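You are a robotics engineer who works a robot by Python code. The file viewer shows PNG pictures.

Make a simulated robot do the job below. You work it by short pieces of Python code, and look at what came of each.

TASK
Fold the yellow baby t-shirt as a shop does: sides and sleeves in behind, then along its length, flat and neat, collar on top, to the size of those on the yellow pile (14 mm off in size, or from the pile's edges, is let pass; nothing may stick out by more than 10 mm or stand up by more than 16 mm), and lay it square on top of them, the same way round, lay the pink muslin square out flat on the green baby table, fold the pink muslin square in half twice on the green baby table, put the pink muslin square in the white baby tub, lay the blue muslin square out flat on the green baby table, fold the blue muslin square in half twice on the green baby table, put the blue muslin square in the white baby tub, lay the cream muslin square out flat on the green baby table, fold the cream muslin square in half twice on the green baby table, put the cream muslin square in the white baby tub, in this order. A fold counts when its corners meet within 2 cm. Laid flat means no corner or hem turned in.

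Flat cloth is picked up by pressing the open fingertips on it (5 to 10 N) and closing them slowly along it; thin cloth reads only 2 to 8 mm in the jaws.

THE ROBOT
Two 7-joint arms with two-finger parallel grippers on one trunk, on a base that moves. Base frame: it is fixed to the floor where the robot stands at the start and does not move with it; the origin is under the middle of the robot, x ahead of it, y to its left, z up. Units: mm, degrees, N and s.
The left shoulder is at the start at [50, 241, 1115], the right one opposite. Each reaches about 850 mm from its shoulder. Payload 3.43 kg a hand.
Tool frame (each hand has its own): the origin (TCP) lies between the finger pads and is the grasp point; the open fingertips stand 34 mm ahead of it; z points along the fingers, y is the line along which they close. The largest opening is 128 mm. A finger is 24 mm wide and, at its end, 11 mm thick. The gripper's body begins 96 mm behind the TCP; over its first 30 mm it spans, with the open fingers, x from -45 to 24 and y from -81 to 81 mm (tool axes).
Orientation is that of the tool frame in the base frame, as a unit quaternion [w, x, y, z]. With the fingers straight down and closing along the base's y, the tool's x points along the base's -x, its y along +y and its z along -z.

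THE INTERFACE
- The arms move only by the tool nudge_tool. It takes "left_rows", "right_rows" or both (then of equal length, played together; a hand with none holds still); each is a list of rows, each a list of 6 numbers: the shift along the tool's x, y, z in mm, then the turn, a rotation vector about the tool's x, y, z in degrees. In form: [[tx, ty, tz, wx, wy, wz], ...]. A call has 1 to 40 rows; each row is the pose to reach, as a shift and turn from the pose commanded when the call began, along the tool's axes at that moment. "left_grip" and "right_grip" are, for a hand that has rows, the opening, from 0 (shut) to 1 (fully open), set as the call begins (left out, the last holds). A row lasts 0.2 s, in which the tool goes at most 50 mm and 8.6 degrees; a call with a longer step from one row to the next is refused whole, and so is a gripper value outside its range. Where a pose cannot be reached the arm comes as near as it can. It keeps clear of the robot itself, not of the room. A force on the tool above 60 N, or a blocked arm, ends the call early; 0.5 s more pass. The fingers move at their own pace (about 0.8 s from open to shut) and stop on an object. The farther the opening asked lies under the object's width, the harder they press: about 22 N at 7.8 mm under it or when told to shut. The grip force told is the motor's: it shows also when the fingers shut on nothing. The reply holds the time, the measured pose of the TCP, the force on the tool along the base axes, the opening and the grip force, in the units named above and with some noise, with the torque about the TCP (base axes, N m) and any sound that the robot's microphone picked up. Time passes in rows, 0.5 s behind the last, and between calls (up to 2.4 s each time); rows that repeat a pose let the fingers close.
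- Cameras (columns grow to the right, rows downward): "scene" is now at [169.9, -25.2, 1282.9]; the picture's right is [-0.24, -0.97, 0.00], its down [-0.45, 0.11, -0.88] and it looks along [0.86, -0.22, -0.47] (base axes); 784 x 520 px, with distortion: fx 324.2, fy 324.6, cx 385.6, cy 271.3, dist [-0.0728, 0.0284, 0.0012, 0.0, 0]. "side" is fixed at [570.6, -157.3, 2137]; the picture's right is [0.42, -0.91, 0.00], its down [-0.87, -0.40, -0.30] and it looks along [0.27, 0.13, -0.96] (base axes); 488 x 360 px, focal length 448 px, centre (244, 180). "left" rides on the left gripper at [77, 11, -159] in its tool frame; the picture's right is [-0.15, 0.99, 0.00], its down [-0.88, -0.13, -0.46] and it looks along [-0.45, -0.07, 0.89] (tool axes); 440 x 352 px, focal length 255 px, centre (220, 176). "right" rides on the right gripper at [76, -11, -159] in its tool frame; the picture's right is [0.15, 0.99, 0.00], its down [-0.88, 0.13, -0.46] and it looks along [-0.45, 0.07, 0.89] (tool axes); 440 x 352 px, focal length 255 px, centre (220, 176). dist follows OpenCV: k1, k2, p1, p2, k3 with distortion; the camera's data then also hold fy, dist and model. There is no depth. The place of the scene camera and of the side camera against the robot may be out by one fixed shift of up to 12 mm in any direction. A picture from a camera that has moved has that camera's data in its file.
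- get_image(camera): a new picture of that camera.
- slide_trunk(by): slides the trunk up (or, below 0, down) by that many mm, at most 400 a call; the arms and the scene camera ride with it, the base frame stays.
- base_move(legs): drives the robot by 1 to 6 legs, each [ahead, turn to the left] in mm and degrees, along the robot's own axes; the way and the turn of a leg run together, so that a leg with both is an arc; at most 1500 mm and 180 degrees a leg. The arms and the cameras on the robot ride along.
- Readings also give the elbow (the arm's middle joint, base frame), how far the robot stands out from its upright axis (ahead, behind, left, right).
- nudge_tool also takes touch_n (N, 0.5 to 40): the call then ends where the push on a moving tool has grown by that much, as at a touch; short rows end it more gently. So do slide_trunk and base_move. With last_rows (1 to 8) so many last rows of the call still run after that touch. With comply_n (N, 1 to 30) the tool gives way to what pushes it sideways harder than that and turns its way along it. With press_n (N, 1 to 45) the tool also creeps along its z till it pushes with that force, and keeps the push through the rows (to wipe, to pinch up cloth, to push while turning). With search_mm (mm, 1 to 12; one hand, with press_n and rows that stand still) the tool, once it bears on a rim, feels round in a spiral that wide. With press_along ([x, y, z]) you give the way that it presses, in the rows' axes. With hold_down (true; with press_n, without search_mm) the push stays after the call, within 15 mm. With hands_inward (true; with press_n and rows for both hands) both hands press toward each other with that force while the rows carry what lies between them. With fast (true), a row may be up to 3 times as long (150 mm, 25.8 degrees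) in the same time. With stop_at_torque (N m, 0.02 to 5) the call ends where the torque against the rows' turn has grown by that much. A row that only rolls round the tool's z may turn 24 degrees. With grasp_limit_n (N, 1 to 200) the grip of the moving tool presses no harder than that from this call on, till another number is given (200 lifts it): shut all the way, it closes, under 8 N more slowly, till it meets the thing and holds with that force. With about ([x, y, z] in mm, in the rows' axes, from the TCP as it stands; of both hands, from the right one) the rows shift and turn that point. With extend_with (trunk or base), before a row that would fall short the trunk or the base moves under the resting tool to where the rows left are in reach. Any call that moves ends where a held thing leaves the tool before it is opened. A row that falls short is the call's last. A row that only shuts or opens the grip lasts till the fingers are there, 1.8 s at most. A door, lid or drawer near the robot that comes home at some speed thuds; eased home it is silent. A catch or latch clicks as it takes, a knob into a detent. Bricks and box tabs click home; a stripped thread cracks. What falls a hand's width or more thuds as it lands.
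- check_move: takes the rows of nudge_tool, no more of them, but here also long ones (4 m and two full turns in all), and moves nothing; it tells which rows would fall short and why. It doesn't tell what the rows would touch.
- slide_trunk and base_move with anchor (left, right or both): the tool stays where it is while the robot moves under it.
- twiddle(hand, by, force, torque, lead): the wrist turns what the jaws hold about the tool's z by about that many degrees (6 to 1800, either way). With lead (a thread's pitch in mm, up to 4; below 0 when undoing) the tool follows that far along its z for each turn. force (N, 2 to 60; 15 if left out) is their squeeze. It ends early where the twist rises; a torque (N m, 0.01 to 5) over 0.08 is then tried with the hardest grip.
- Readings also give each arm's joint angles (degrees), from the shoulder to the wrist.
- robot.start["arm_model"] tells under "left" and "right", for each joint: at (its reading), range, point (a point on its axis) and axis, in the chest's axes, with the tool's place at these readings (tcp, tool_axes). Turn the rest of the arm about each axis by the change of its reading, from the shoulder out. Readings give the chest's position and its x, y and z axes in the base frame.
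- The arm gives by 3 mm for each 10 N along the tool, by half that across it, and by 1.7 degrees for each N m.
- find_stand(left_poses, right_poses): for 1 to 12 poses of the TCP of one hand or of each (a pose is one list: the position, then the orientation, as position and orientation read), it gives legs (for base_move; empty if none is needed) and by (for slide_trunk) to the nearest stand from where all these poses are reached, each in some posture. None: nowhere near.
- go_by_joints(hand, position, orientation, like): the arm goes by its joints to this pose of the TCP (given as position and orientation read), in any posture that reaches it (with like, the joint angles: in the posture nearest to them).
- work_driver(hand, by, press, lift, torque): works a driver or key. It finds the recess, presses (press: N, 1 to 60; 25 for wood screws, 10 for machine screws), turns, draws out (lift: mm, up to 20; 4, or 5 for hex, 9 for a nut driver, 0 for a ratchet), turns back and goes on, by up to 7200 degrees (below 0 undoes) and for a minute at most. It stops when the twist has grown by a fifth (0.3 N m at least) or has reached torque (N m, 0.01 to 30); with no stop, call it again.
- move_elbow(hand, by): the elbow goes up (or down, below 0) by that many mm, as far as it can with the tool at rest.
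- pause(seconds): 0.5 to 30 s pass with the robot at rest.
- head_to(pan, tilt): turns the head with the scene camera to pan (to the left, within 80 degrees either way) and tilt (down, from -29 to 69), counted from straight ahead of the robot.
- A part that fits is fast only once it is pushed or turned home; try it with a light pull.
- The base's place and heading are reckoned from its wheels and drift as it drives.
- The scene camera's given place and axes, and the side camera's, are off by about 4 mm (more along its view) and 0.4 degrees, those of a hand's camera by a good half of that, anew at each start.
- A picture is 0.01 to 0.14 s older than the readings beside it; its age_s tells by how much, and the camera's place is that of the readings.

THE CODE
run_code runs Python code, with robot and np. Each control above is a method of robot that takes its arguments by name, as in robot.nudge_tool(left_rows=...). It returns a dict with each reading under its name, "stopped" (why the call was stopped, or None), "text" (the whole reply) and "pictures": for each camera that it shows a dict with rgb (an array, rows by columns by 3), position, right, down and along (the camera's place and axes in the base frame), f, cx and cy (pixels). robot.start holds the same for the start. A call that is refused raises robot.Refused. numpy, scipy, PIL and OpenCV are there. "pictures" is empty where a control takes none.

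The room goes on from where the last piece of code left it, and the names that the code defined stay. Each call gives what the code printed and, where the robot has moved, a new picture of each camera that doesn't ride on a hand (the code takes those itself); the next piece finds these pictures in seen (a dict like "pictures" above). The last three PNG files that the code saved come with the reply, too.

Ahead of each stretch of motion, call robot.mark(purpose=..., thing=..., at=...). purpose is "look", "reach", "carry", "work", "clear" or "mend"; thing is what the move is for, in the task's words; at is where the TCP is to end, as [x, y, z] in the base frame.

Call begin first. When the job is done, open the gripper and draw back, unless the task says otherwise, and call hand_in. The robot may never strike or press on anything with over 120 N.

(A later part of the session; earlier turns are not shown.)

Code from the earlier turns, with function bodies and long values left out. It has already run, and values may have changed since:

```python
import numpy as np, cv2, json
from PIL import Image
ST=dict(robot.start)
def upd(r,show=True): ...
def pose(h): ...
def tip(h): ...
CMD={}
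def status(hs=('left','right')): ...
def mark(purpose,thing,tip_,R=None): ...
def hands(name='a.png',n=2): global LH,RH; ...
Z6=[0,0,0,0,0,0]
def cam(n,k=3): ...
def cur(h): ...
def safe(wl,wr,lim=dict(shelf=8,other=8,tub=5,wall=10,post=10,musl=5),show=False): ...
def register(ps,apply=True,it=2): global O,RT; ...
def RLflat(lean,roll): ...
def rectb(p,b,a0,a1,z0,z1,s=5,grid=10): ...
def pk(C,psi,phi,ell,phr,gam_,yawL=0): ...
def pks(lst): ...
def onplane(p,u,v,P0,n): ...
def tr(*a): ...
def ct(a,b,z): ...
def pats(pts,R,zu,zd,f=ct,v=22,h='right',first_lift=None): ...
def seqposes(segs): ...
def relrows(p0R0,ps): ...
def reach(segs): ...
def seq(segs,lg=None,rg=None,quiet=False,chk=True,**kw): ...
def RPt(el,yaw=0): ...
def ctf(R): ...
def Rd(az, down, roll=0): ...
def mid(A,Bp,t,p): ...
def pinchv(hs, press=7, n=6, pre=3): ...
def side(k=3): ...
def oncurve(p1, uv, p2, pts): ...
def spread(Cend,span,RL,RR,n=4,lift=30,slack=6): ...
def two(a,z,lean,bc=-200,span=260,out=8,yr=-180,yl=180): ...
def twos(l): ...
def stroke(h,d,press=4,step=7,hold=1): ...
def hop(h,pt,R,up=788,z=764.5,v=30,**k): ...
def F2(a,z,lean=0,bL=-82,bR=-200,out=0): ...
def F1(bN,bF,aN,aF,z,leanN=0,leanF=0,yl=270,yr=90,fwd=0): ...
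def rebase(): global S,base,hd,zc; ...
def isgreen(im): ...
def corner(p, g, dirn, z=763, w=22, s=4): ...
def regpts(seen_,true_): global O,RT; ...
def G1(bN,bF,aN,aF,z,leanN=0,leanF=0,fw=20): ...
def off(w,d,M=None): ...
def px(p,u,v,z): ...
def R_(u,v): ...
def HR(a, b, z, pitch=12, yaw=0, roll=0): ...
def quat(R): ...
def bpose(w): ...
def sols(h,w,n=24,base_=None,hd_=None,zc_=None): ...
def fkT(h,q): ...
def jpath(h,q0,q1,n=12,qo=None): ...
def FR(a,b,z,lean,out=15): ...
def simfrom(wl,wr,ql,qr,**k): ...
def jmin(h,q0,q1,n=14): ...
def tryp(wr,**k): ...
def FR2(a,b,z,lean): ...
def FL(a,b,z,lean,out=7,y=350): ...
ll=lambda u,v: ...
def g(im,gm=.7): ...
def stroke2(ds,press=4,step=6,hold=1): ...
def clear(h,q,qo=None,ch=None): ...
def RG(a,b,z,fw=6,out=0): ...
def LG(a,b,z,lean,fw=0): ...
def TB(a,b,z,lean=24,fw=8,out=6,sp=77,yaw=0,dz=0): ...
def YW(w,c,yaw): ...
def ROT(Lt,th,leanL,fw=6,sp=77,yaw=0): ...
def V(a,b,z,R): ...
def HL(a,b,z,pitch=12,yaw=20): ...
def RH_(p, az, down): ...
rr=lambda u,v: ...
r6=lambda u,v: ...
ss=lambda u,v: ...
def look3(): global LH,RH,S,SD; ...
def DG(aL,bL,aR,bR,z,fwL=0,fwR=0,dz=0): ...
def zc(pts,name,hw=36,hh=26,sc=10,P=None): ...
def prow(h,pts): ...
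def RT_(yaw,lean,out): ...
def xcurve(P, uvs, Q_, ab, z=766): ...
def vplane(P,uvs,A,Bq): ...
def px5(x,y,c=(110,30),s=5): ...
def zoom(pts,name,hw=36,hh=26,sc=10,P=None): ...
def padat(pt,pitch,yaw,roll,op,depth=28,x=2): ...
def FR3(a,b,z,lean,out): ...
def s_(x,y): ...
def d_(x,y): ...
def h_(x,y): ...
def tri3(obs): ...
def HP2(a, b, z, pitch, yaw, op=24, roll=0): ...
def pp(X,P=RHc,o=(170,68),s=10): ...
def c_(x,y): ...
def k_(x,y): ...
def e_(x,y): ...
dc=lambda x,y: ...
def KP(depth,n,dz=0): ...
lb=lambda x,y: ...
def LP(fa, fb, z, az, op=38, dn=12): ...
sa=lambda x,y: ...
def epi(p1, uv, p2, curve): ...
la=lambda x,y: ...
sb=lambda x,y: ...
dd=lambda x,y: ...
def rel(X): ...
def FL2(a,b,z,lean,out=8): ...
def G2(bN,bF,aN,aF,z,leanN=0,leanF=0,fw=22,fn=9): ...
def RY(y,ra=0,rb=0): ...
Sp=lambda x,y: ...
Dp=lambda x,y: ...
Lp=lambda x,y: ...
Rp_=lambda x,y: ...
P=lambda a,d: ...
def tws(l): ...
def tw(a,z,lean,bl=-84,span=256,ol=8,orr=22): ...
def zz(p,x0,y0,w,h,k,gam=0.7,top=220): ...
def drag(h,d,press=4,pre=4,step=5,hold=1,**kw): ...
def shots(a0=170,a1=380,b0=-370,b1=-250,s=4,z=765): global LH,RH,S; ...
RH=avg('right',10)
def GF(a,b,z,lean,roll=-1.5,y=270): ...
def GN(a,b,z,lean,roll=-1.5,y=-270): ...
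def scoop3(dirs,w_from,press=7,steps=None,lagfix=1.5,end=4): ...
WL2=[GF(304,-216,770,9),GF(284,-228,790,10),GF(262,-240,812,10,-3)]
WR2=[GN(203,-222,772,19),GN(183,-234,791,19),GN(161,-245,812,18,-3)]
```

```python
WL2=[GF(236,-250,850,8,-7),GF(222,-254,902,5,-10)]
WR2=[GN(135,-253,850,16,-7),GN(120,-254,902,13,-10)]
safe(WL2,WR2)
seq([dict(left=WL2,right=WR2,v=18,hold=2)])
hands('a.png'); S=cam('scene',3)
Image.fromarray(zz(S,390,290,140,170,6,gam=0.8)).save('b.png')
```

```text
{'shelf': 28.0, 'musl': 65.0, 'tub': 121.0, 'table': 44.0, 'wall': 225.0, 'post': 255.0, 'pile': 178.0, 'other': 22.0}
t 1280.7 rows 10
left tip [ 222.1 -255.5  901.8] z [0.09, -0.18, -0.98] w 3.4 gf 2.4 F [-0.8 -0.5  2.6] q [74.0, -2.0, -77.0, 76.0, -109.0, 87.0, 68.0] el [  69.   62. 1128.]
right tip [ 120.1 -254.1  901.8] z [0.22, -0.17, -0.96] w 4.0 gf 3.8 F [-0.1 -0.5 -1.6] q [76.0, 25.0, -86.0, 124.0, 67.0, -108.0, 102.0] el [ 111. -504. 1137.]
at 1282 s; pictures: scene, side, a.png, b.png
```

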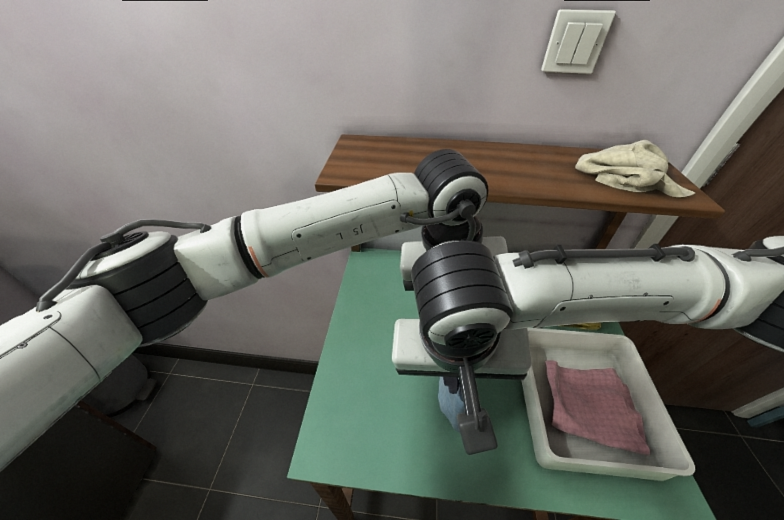

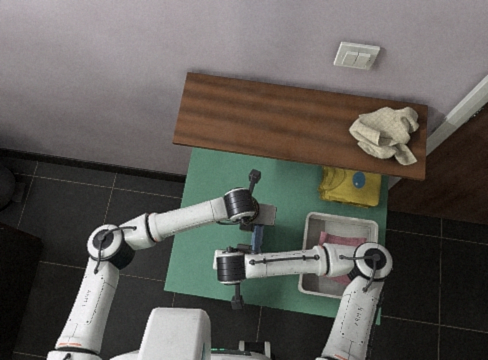

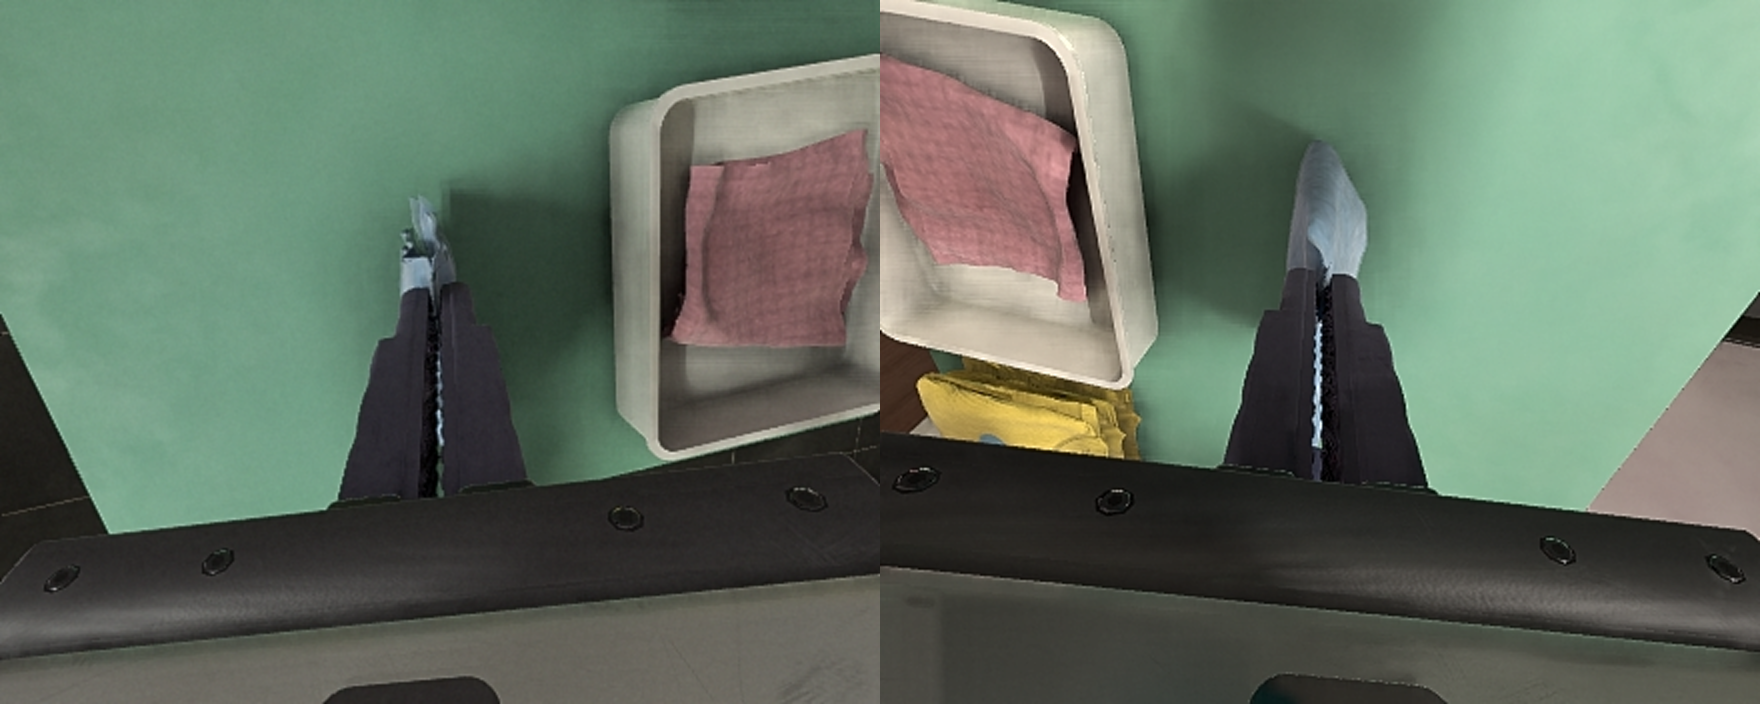

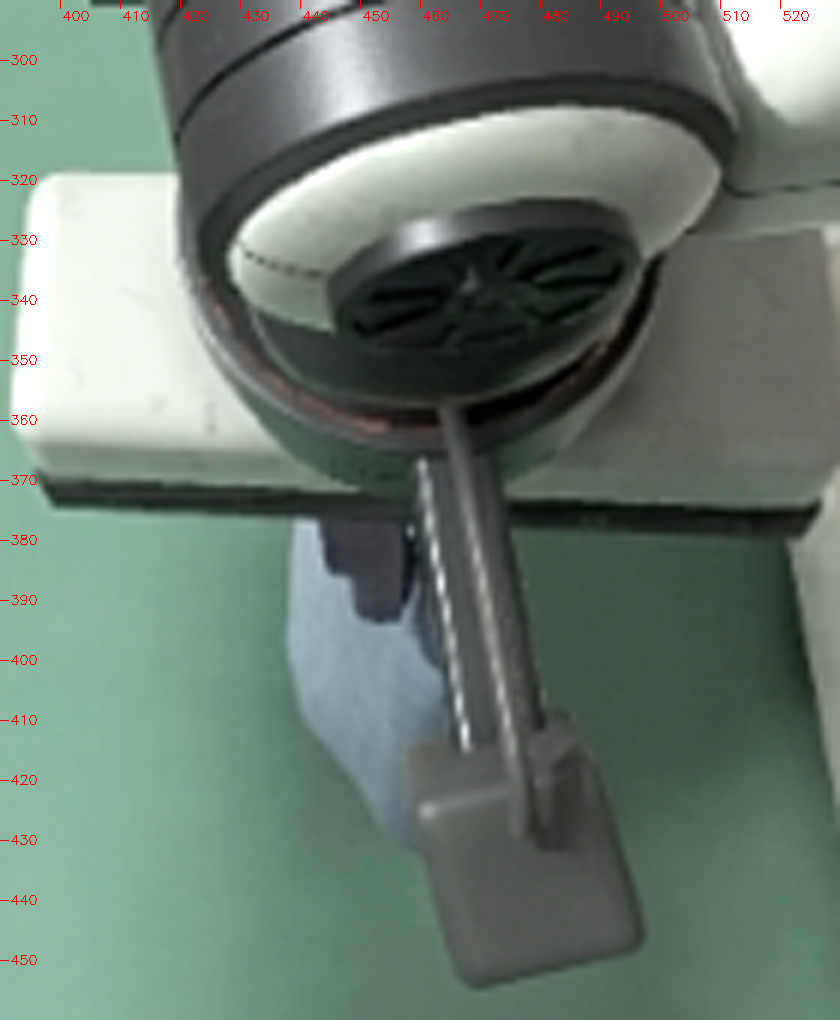

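```python
WL2=[GF(222,-228,878,5,-12),GF(222,-182,832,5,-13),GF(222,-148,795,5,-14),GF(222,-118,774,5,-15)]
WR2=[GN(120,-228,878,13,-12),GN(120,-182,832,13,-13),GN(120,-148,795,13,-14),GN(120,-118,775,13,-15)]
safe(WL2,WR2)
mark('mend','blue muslin square',WR2[-1][0],WR2[-1][1])
seq([dict(left=WL2,right=WR2,v=16)])
hands('a.png'); shots(80,300,-290,-70,2.8,766)
```

```text
{'shelf': 42.0, 'musl': 78.0, 'tub': 140.0, 'table': 5.0, 'wall': 246.0, 'post': 221.0, 'pile': 199.0, 'other': 15.0}
t 1285.1 rows 14
left tip [ 222.5 -120.4  773. ] z [0.08, -0.26, -0.96] w 3.4 gf 2.9 F [-0.9 -0.5  1.8] q [60.0, 22.0, -79.0, 85.0, -112.0, 71.0, 53.0] el [  13.  184. 1062.]
right tip [ 120.  -117.8  775.1] z [0.22, -0.25, -0.94] w 4.0 gf 3.6 F [-0.  -0.1 -1.2] q [71.0, -6.0, -104.0, 85.0, 63.0, -94.0, 104.0] el [ 101. -337. 1104.]
at 1285 s; pictures: scene, side, a.png, b.png
```

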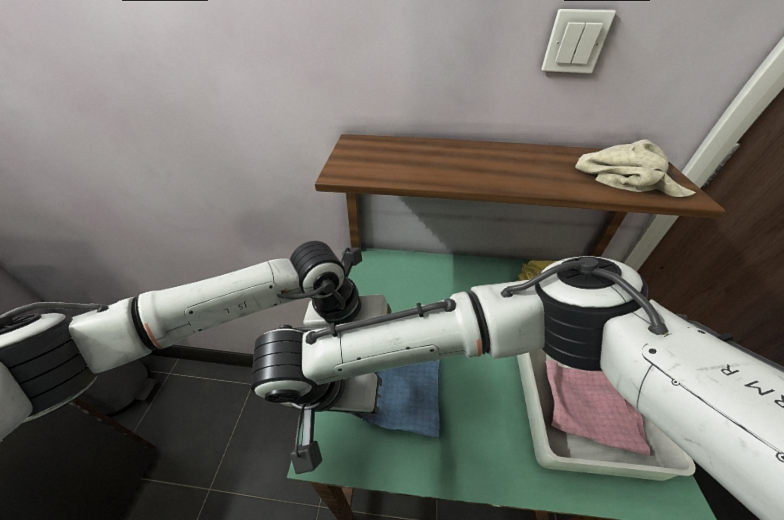

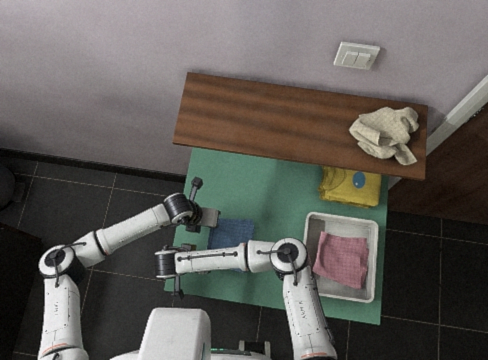

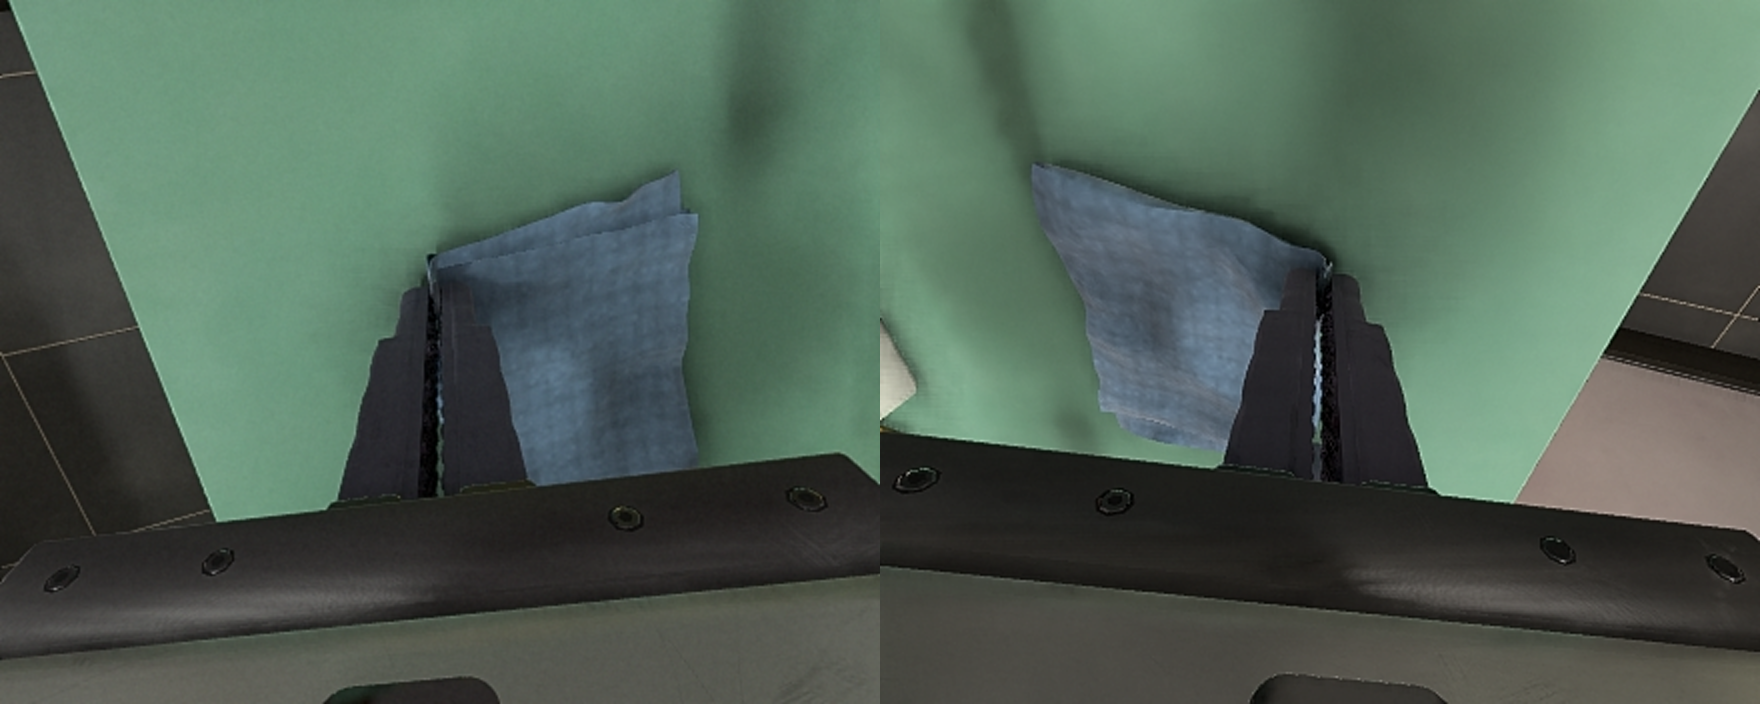

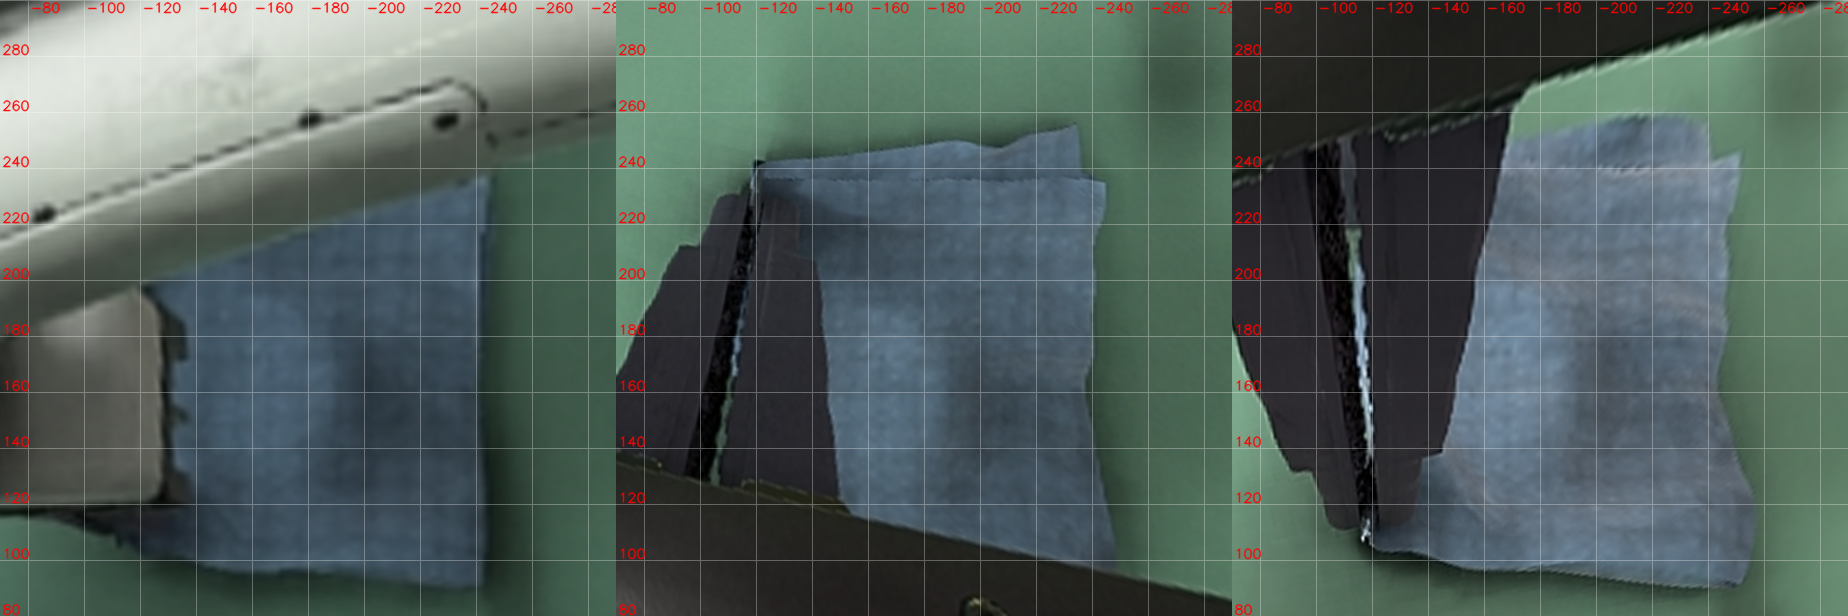

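```python
WL=[GF(222,-106,776,5,-10)];WR=[GN(120,-104,778,13,-10)]
seq([dict(left=WL,right=WR,v=6)],lg=30,rg=30,quiet=True)
hands('c.png')
WL=[GF(222,-92,775,5,-3),GF(222,-76,773,5,3),GF(224,-68,790,5,3),GF(232,-75,830,4,0)]
WR=[GN(120,-90,777,13,-3),GN(120,-74,775,13,3),GN(119,-67,792,13,3),GN(112,-90,835,12,2)]
safe(WL,WR)
seq([dict(left=WL[:2],right=WR[:2],v=8),dict(left=WL[2:],right=WR[2:],v=16)])
hands('a.png'); shots(80,300,-290,-70,2.8,766)
```

```text
{'shelf': 32.0, 'musl': 166.0, 'tub': 200.0, 'table': 9.0, 'wall': 234.0, 'post': 209.0, 'pile': 295.0, 'other': 17.0}
t 1289.5 rows 12
left tip [232.4 -74.6 829.9] z [0.08, -0.0, -1.0] w 30.4 gf 0.0 F [-0.6  0.3  1.8] q [70.0, 20.0, -81.0, 86.0, -113.0, 88.0, 59.0] el [  39.  173. 1105.]
right tip [112.1 -89.5 835.4] z [0.21, 0.04, -0.98] w 30.0 gf 0.0 F [-0.5 -0.7 -1.4] q [76.0, 4.0, -97.0, 103.0, 62.0, -86.0, 107.0] el [ 120. -392. 1131.]
at 1289 s; pictures: scene, side, c.png, a.png, b.png
```

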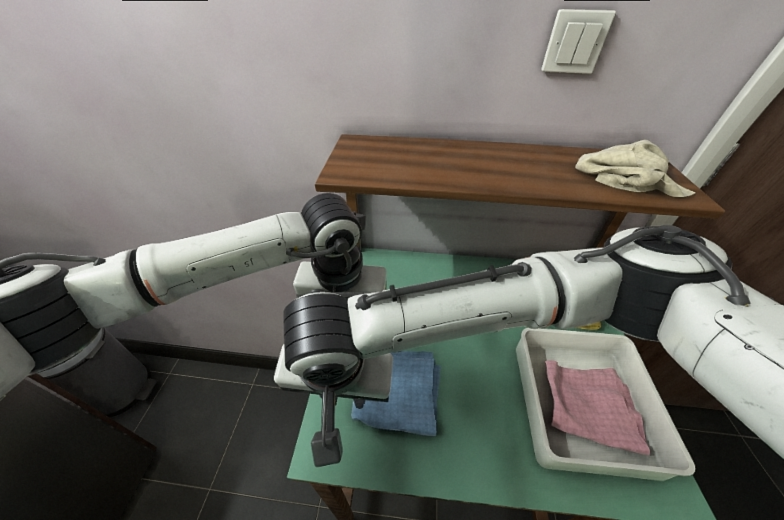

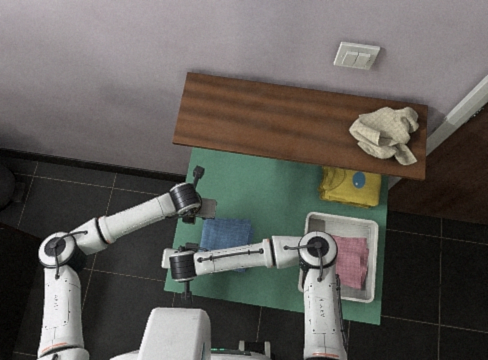

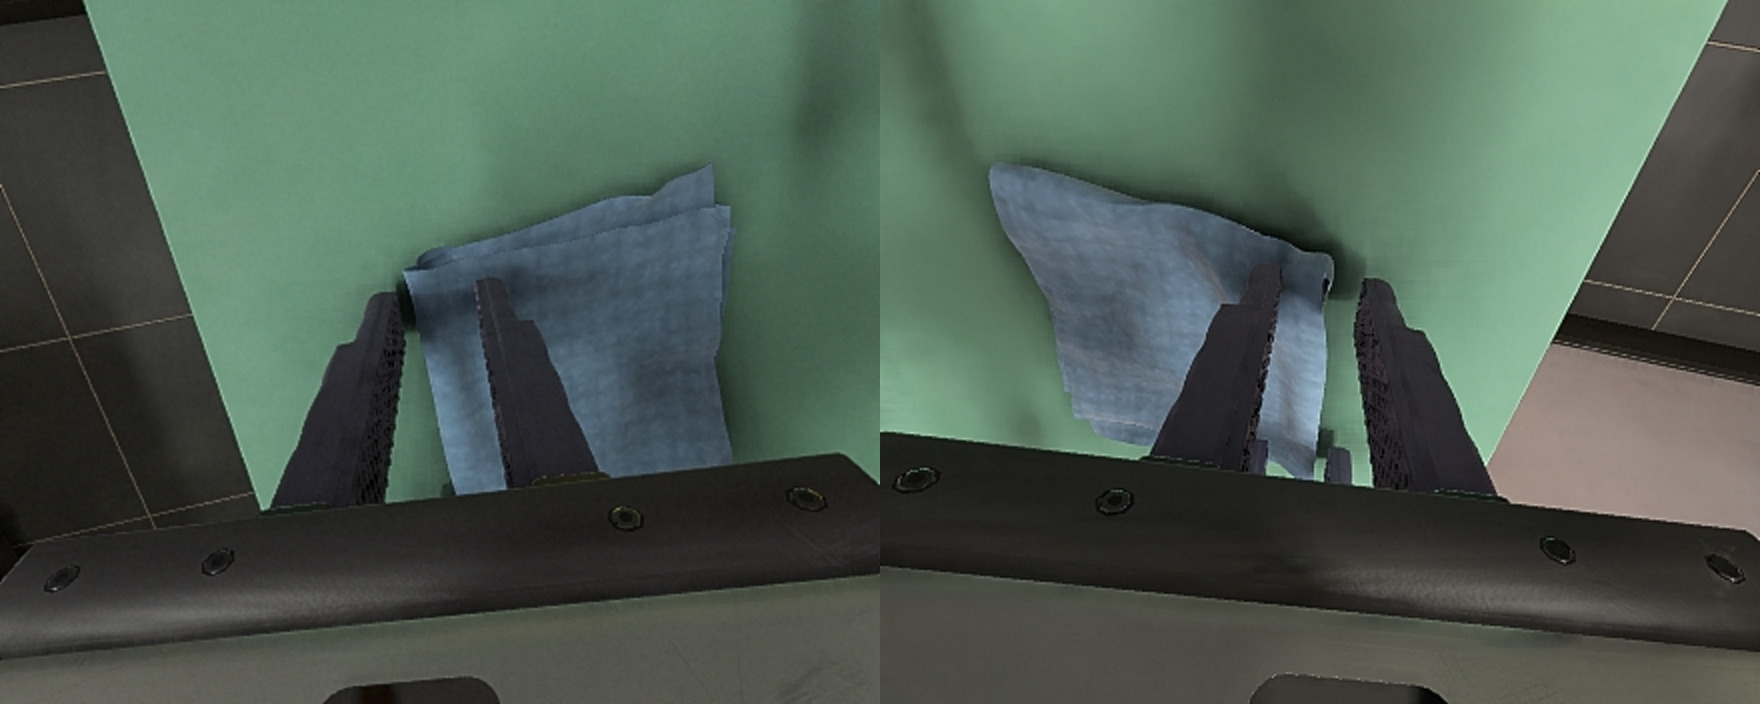

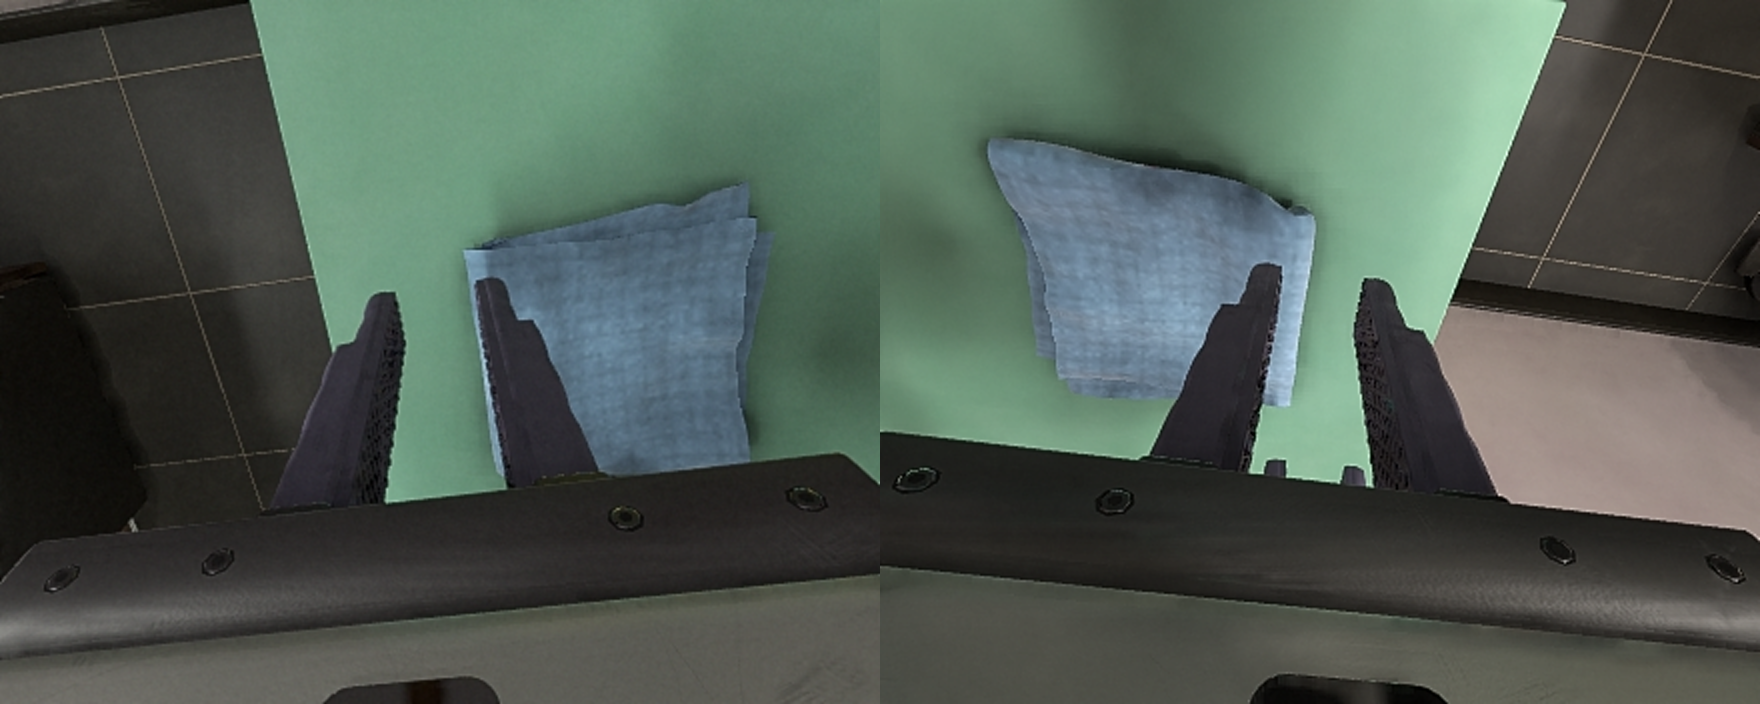

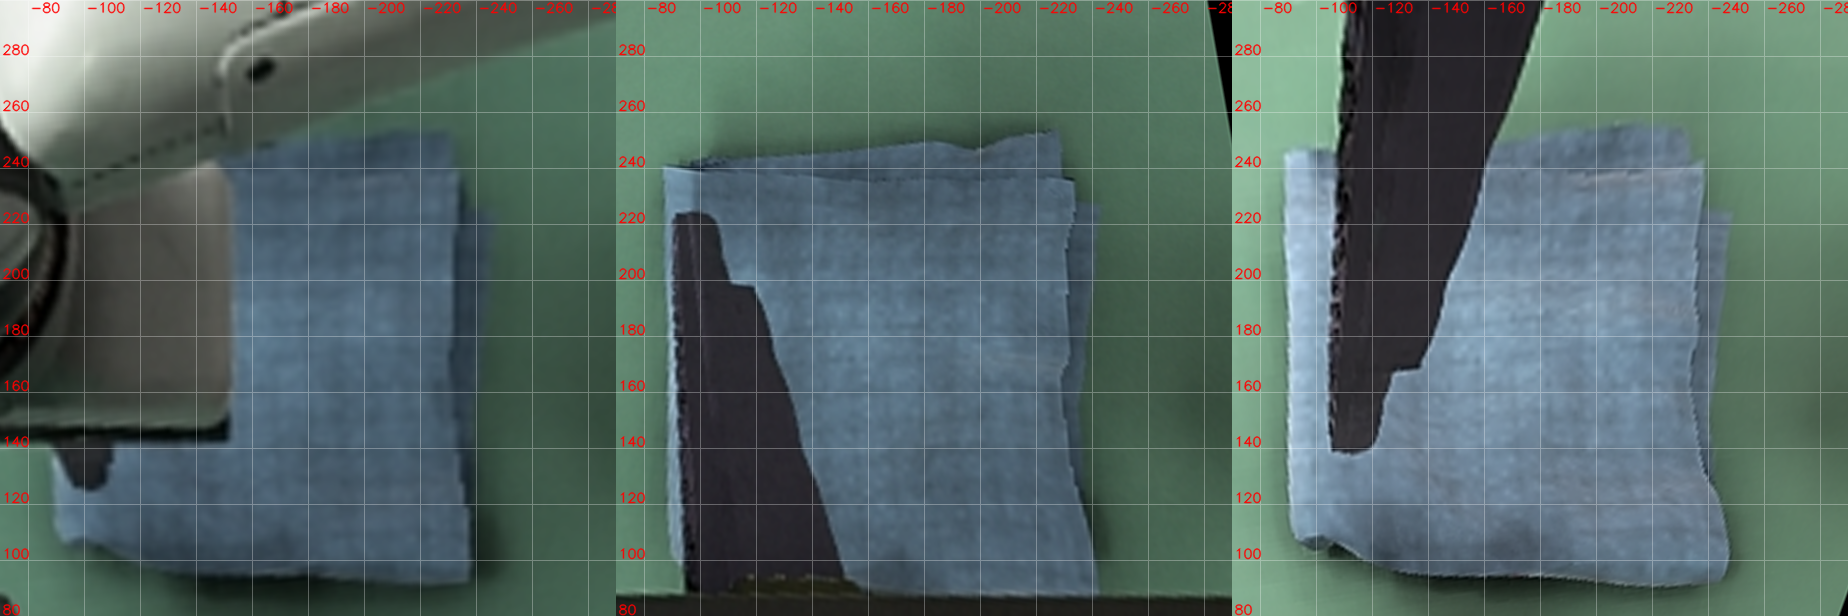

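```python
WL=[GF(245,-110,835,6,-15,300),GF(256,-185,812,8,-36,338),FL(259,-226,792,8,45,353)]
WR=[GN(120,-185,840,9,0,-240),GN(180,-250,815,6,-3,-192),FR3(205,-250,785,5,-4)]
safe(WL+[FL(259,-228,773,8,45,353)]*2,WR+[FR3(205,-249,764,5,-4),FR3(225,-246,764,5,-4)],show=True)
mark('mend','blue muslin square',(205,-249,764),WR[-1][1])
seq([dict(left=WL,right=WR,v=26)],lg=0,rg=0)
hands('a.png'); shots(150,290,-280,-170,5,764)
```

```text
0 0.0 e 0.0 0.0 [  82   19  -99   86 -101   76   62] [  80    4 -101  103   65  -83  108] [33, 168, 264, 67, 235, 210, 328, 47]
0 1.0 e 0.0 0.0 [ 77  24 -92  86 -98  66  85] [  84   20 -104  114   69  -80   75] [26, 187, 184, 67, 226, 201, 305, 78]
1 1.0 e 0.0 0.0 [ 63  23 -81  78 -92  52 106] [  79   29 -100  106   70  -81    8] [76, 169, 126, 37, 243, 224, 215, 63]
2 1.0 e 0.0 0.0 [ 58  18 -80  69 -82  46 107] [ 74  27 -98  96  68 -80 -10] [85, 156, 130, 17, 239, 222, 201, 16]
3 1.0 e 0.0 0.0 [ 56  16 -80  66 -82  45 104] [ 70  26 -97  94  65 -79 -11] [96, 158, 131, 0, 239, 223, 194, 17]
4 1.0 e 0.0 0.0 [ 56  16 -80  66 -82  45 104] [ 70  24 -96  89  66 -79 -15] [96, 139, 134, 0, 239, 223, 186, 14]
{'shelf': 22.0, 'musl': 139.0, 'tub': 126.0, 'table': 0.0, 'wall': 223.0, 'post': 199.0, 'pile': 186.0, 'other': 12.0}
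t 1293.3 rows 17
left tip [ 258.4 -226.5  792.8] z [0.1, -0.71, -0.7] w 0.0 gf 15.4 F [-1.4 -0.2  1.7] q [46.0, 14.0, -59.0, 70.0, -100.0, 58.0, 107.0] el [ -12.  140. 1003.]
right tip [ 204.3 -248.9  784.6] z [0.09, -0.07, -0.99] w 0.0 gf 17.2 F [-1.7 -1.5 -0.4] q [83.0, 24.0, -110.0, 96.0, 75.0, -72.0, -7.0] el [ 118. -501. 1167.]
at 1293 s; pictures: scene, side, a.png, b.png
```

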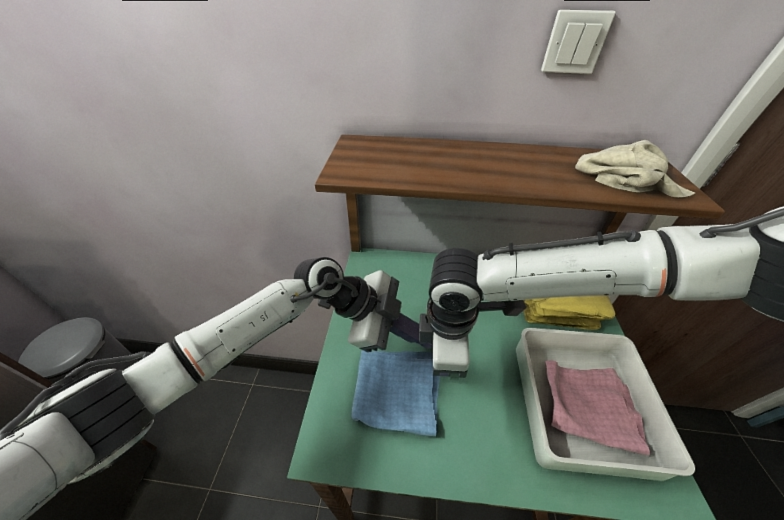

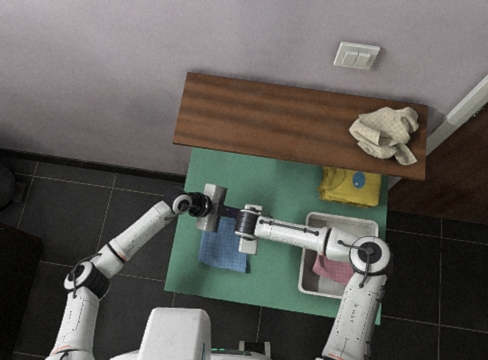

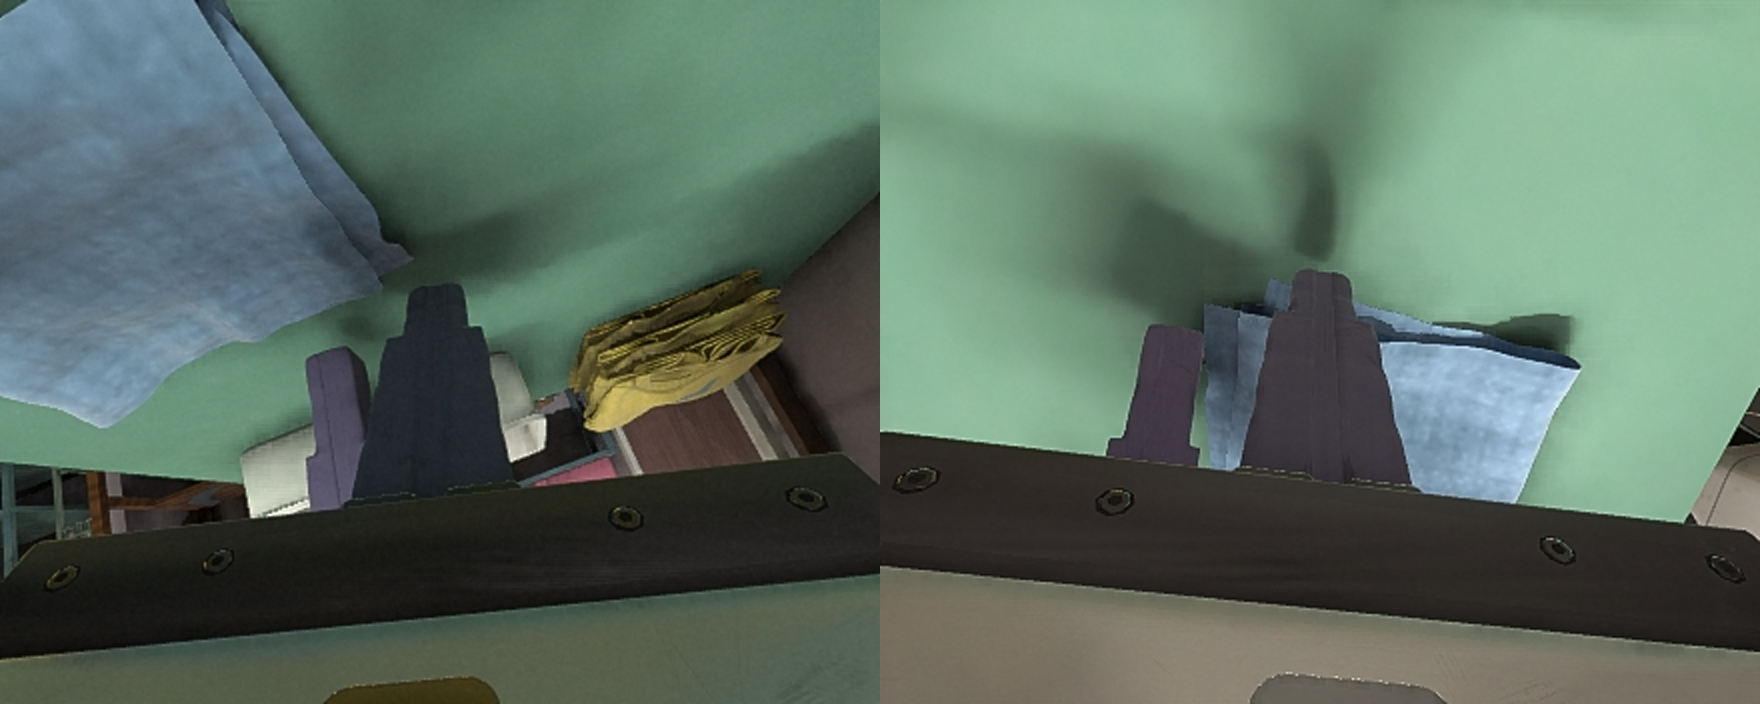

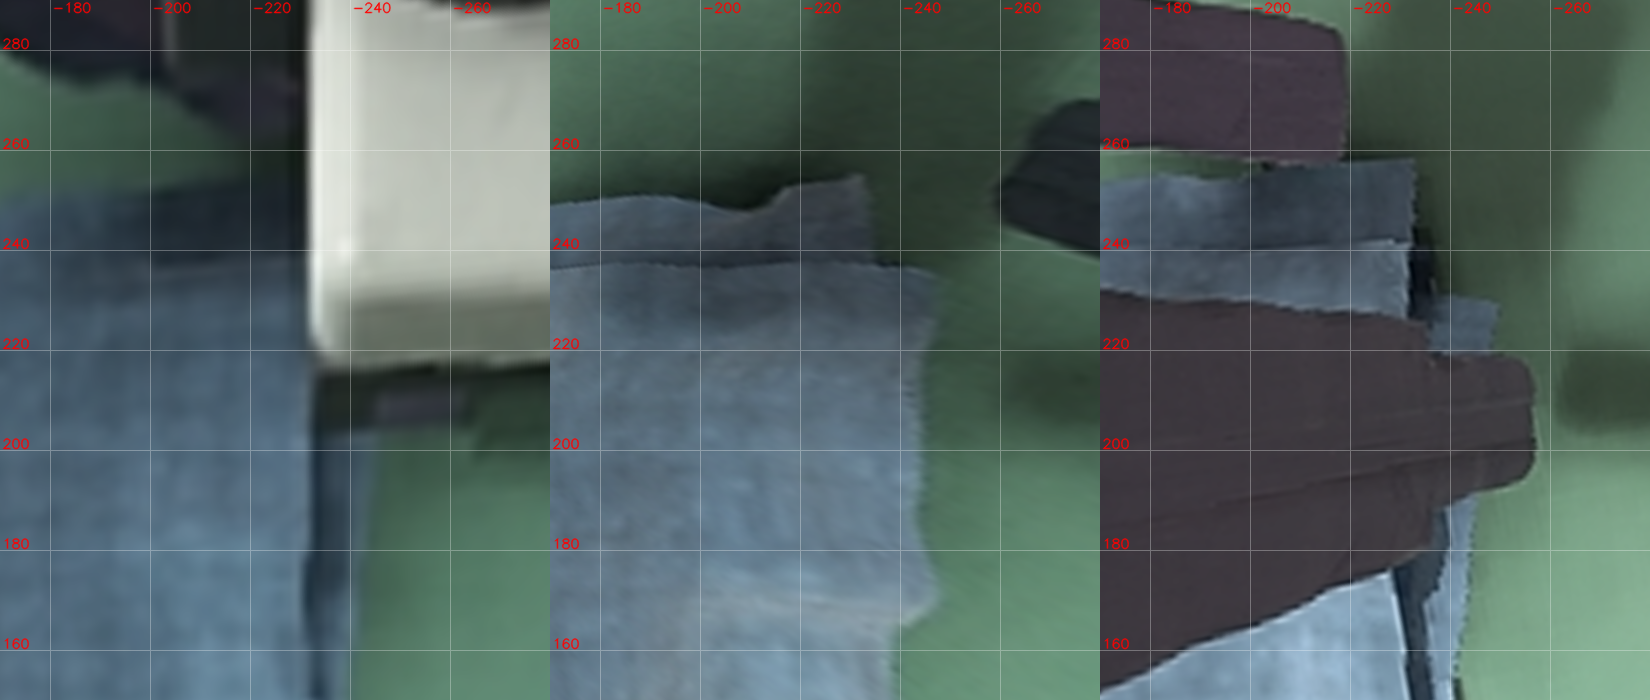

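```python
seq([dict(left=[FL(259.5,-231,774.5,8,45,353)],right=[FR3(205,-249.5,766,5,-4)],v=10)],quiet=True)
p,R=pose('left'); dn=R.T@np.array([0,0,-1.])
upd(robot.nudge_tool(left_rows=[Z6]*4,press_n=5,press_along=[float(round(x,3)) for x in dn],hold_down=True)); CMD['left']=None; status(['left'])
drag('right',(23,10),press=4)
seq([dict(right=[FR3(224,-240,778,5,-3),FR3(196,-232,798,4,4)],v=14)],quiet=True)
hands('a.png'); shots(150,290,-280,-170,5,764)
```

```text
left tip [ 259.6 -230.9  771.2] z [0.1, -0.71, -0.7] w 0.0 gf 15.6 F [ 0.5 -0.4  3.5] q [45.0, 12.0, -60.0, 65.0, -99.0, 56.0, 103.0] el [-13. 129. 998.]
t 1297.8
right tip [ 226.2 -240.3  762.5] z [0.08, -0.07, -0.99] w 0.0 gf 17.3 F [-5.1 -2.9  4.7] q [80.0, 21.0, -109.0, 87.0, 76.0, -70.0, -12.0] el [ 119. -483. 1151.]
['left_still pressing with: 5']
at 1299 s; pictures: scene, side, a.png, b.png
```

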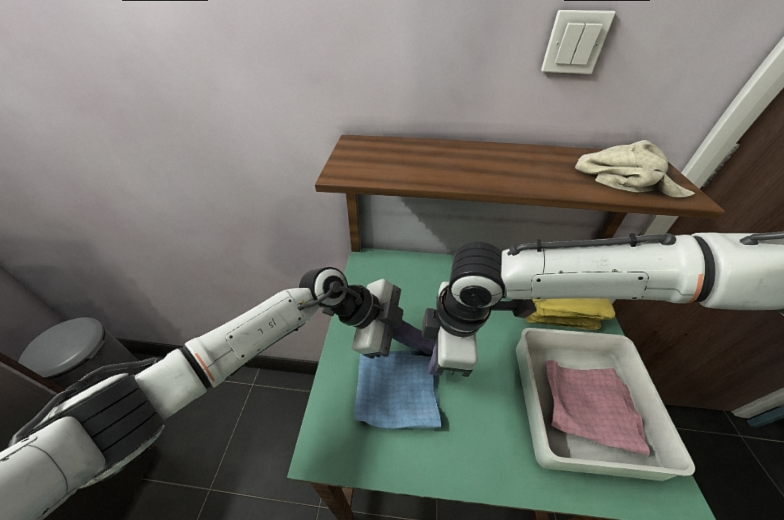

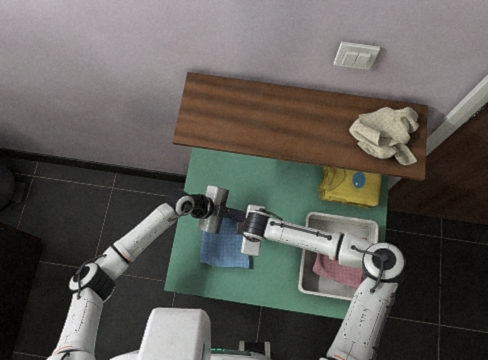

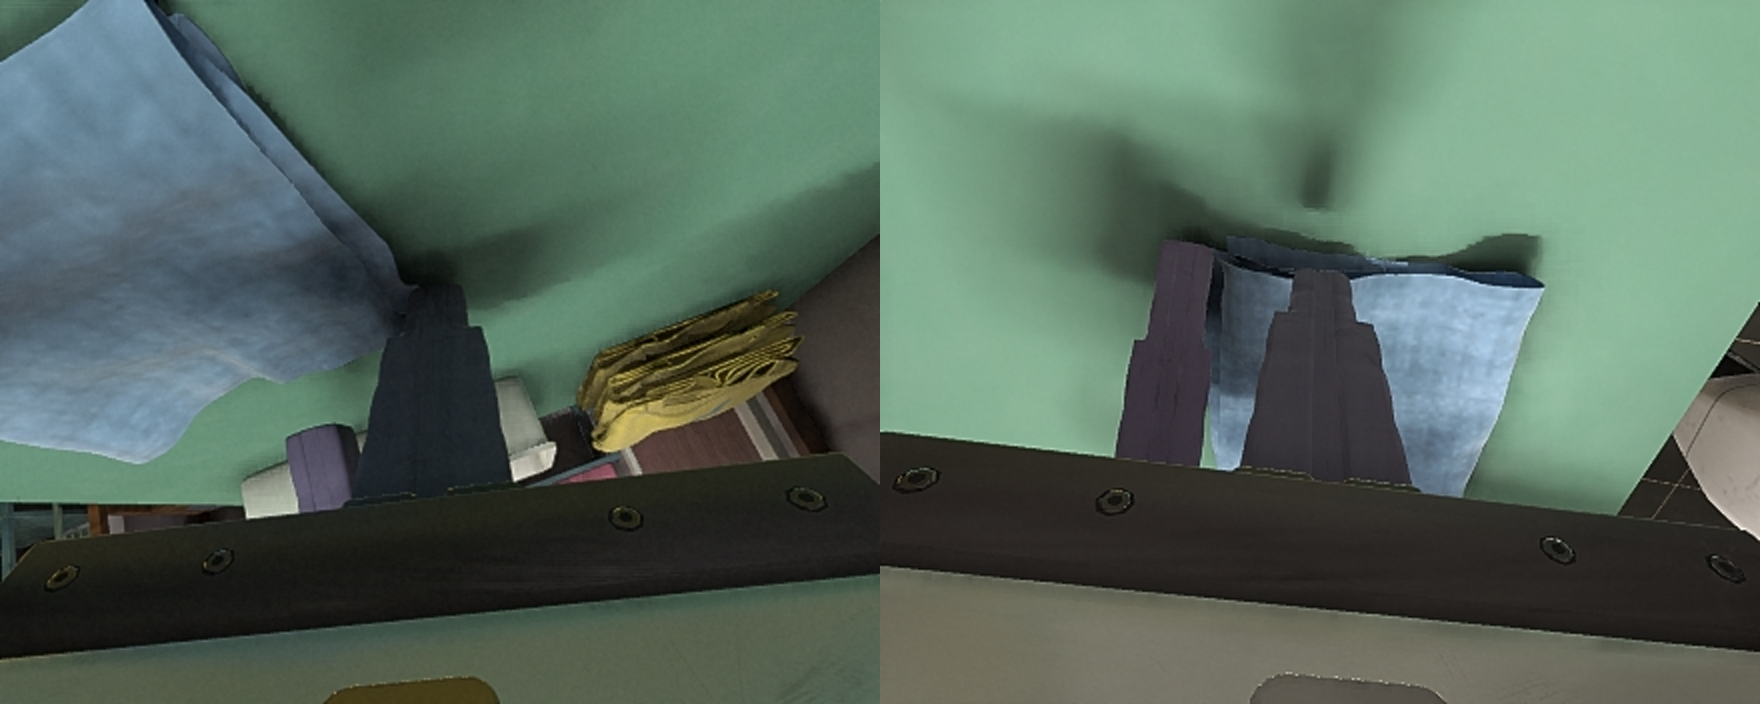

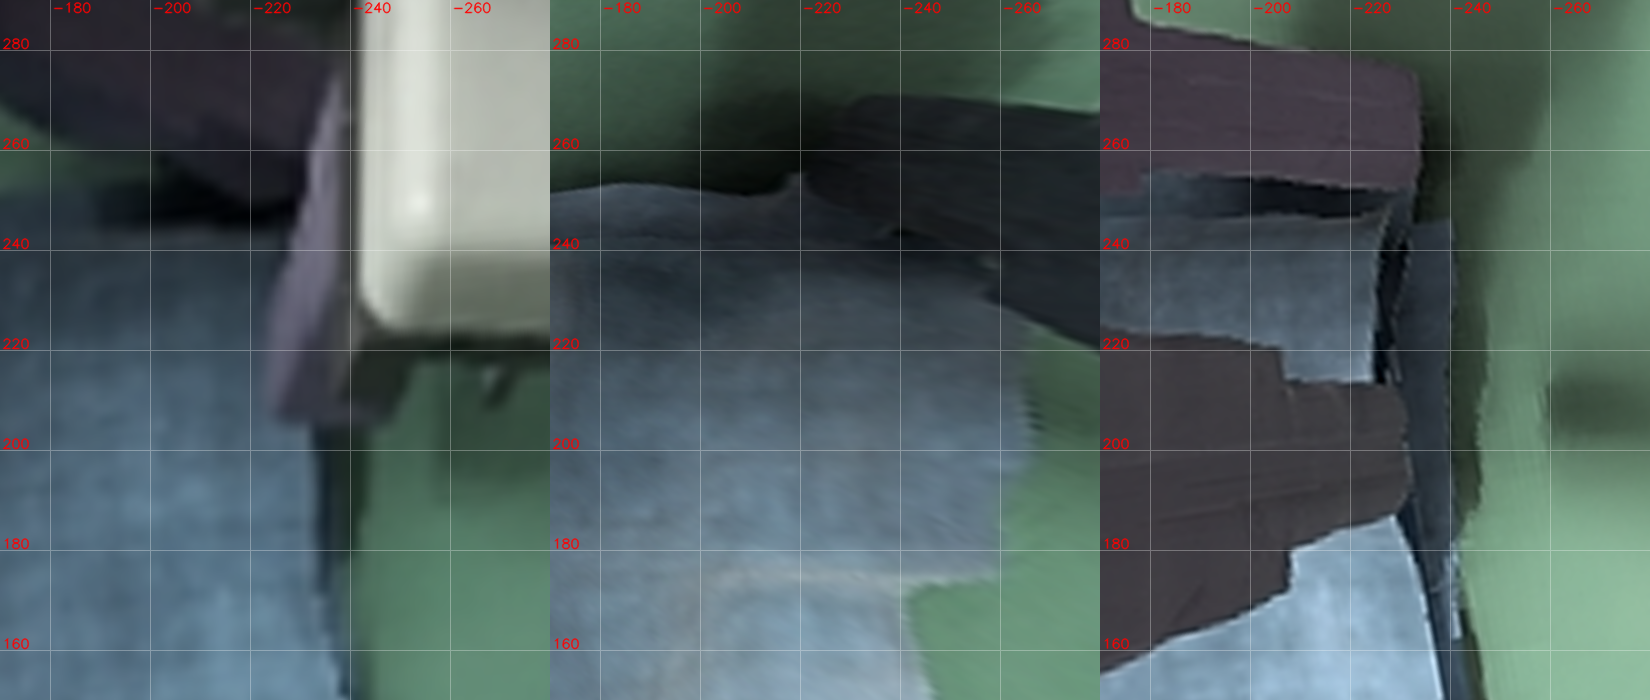

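```python
CMD['left']=None
seq([dict(left=[FL(261,-226,785,8,44,353),FL(258,-170,820,6,25,345)],v=18)],quiet=True)
hands('a.png'); shots(150,290,-280,-170,5,764)
Image.fromarray(zz(RH,150,105,70,50,16,gam=0.55,top=200)).save('c.png')
```

```text
at 1301 s; pictures: scene, side, a.png, b.png, c.png
```

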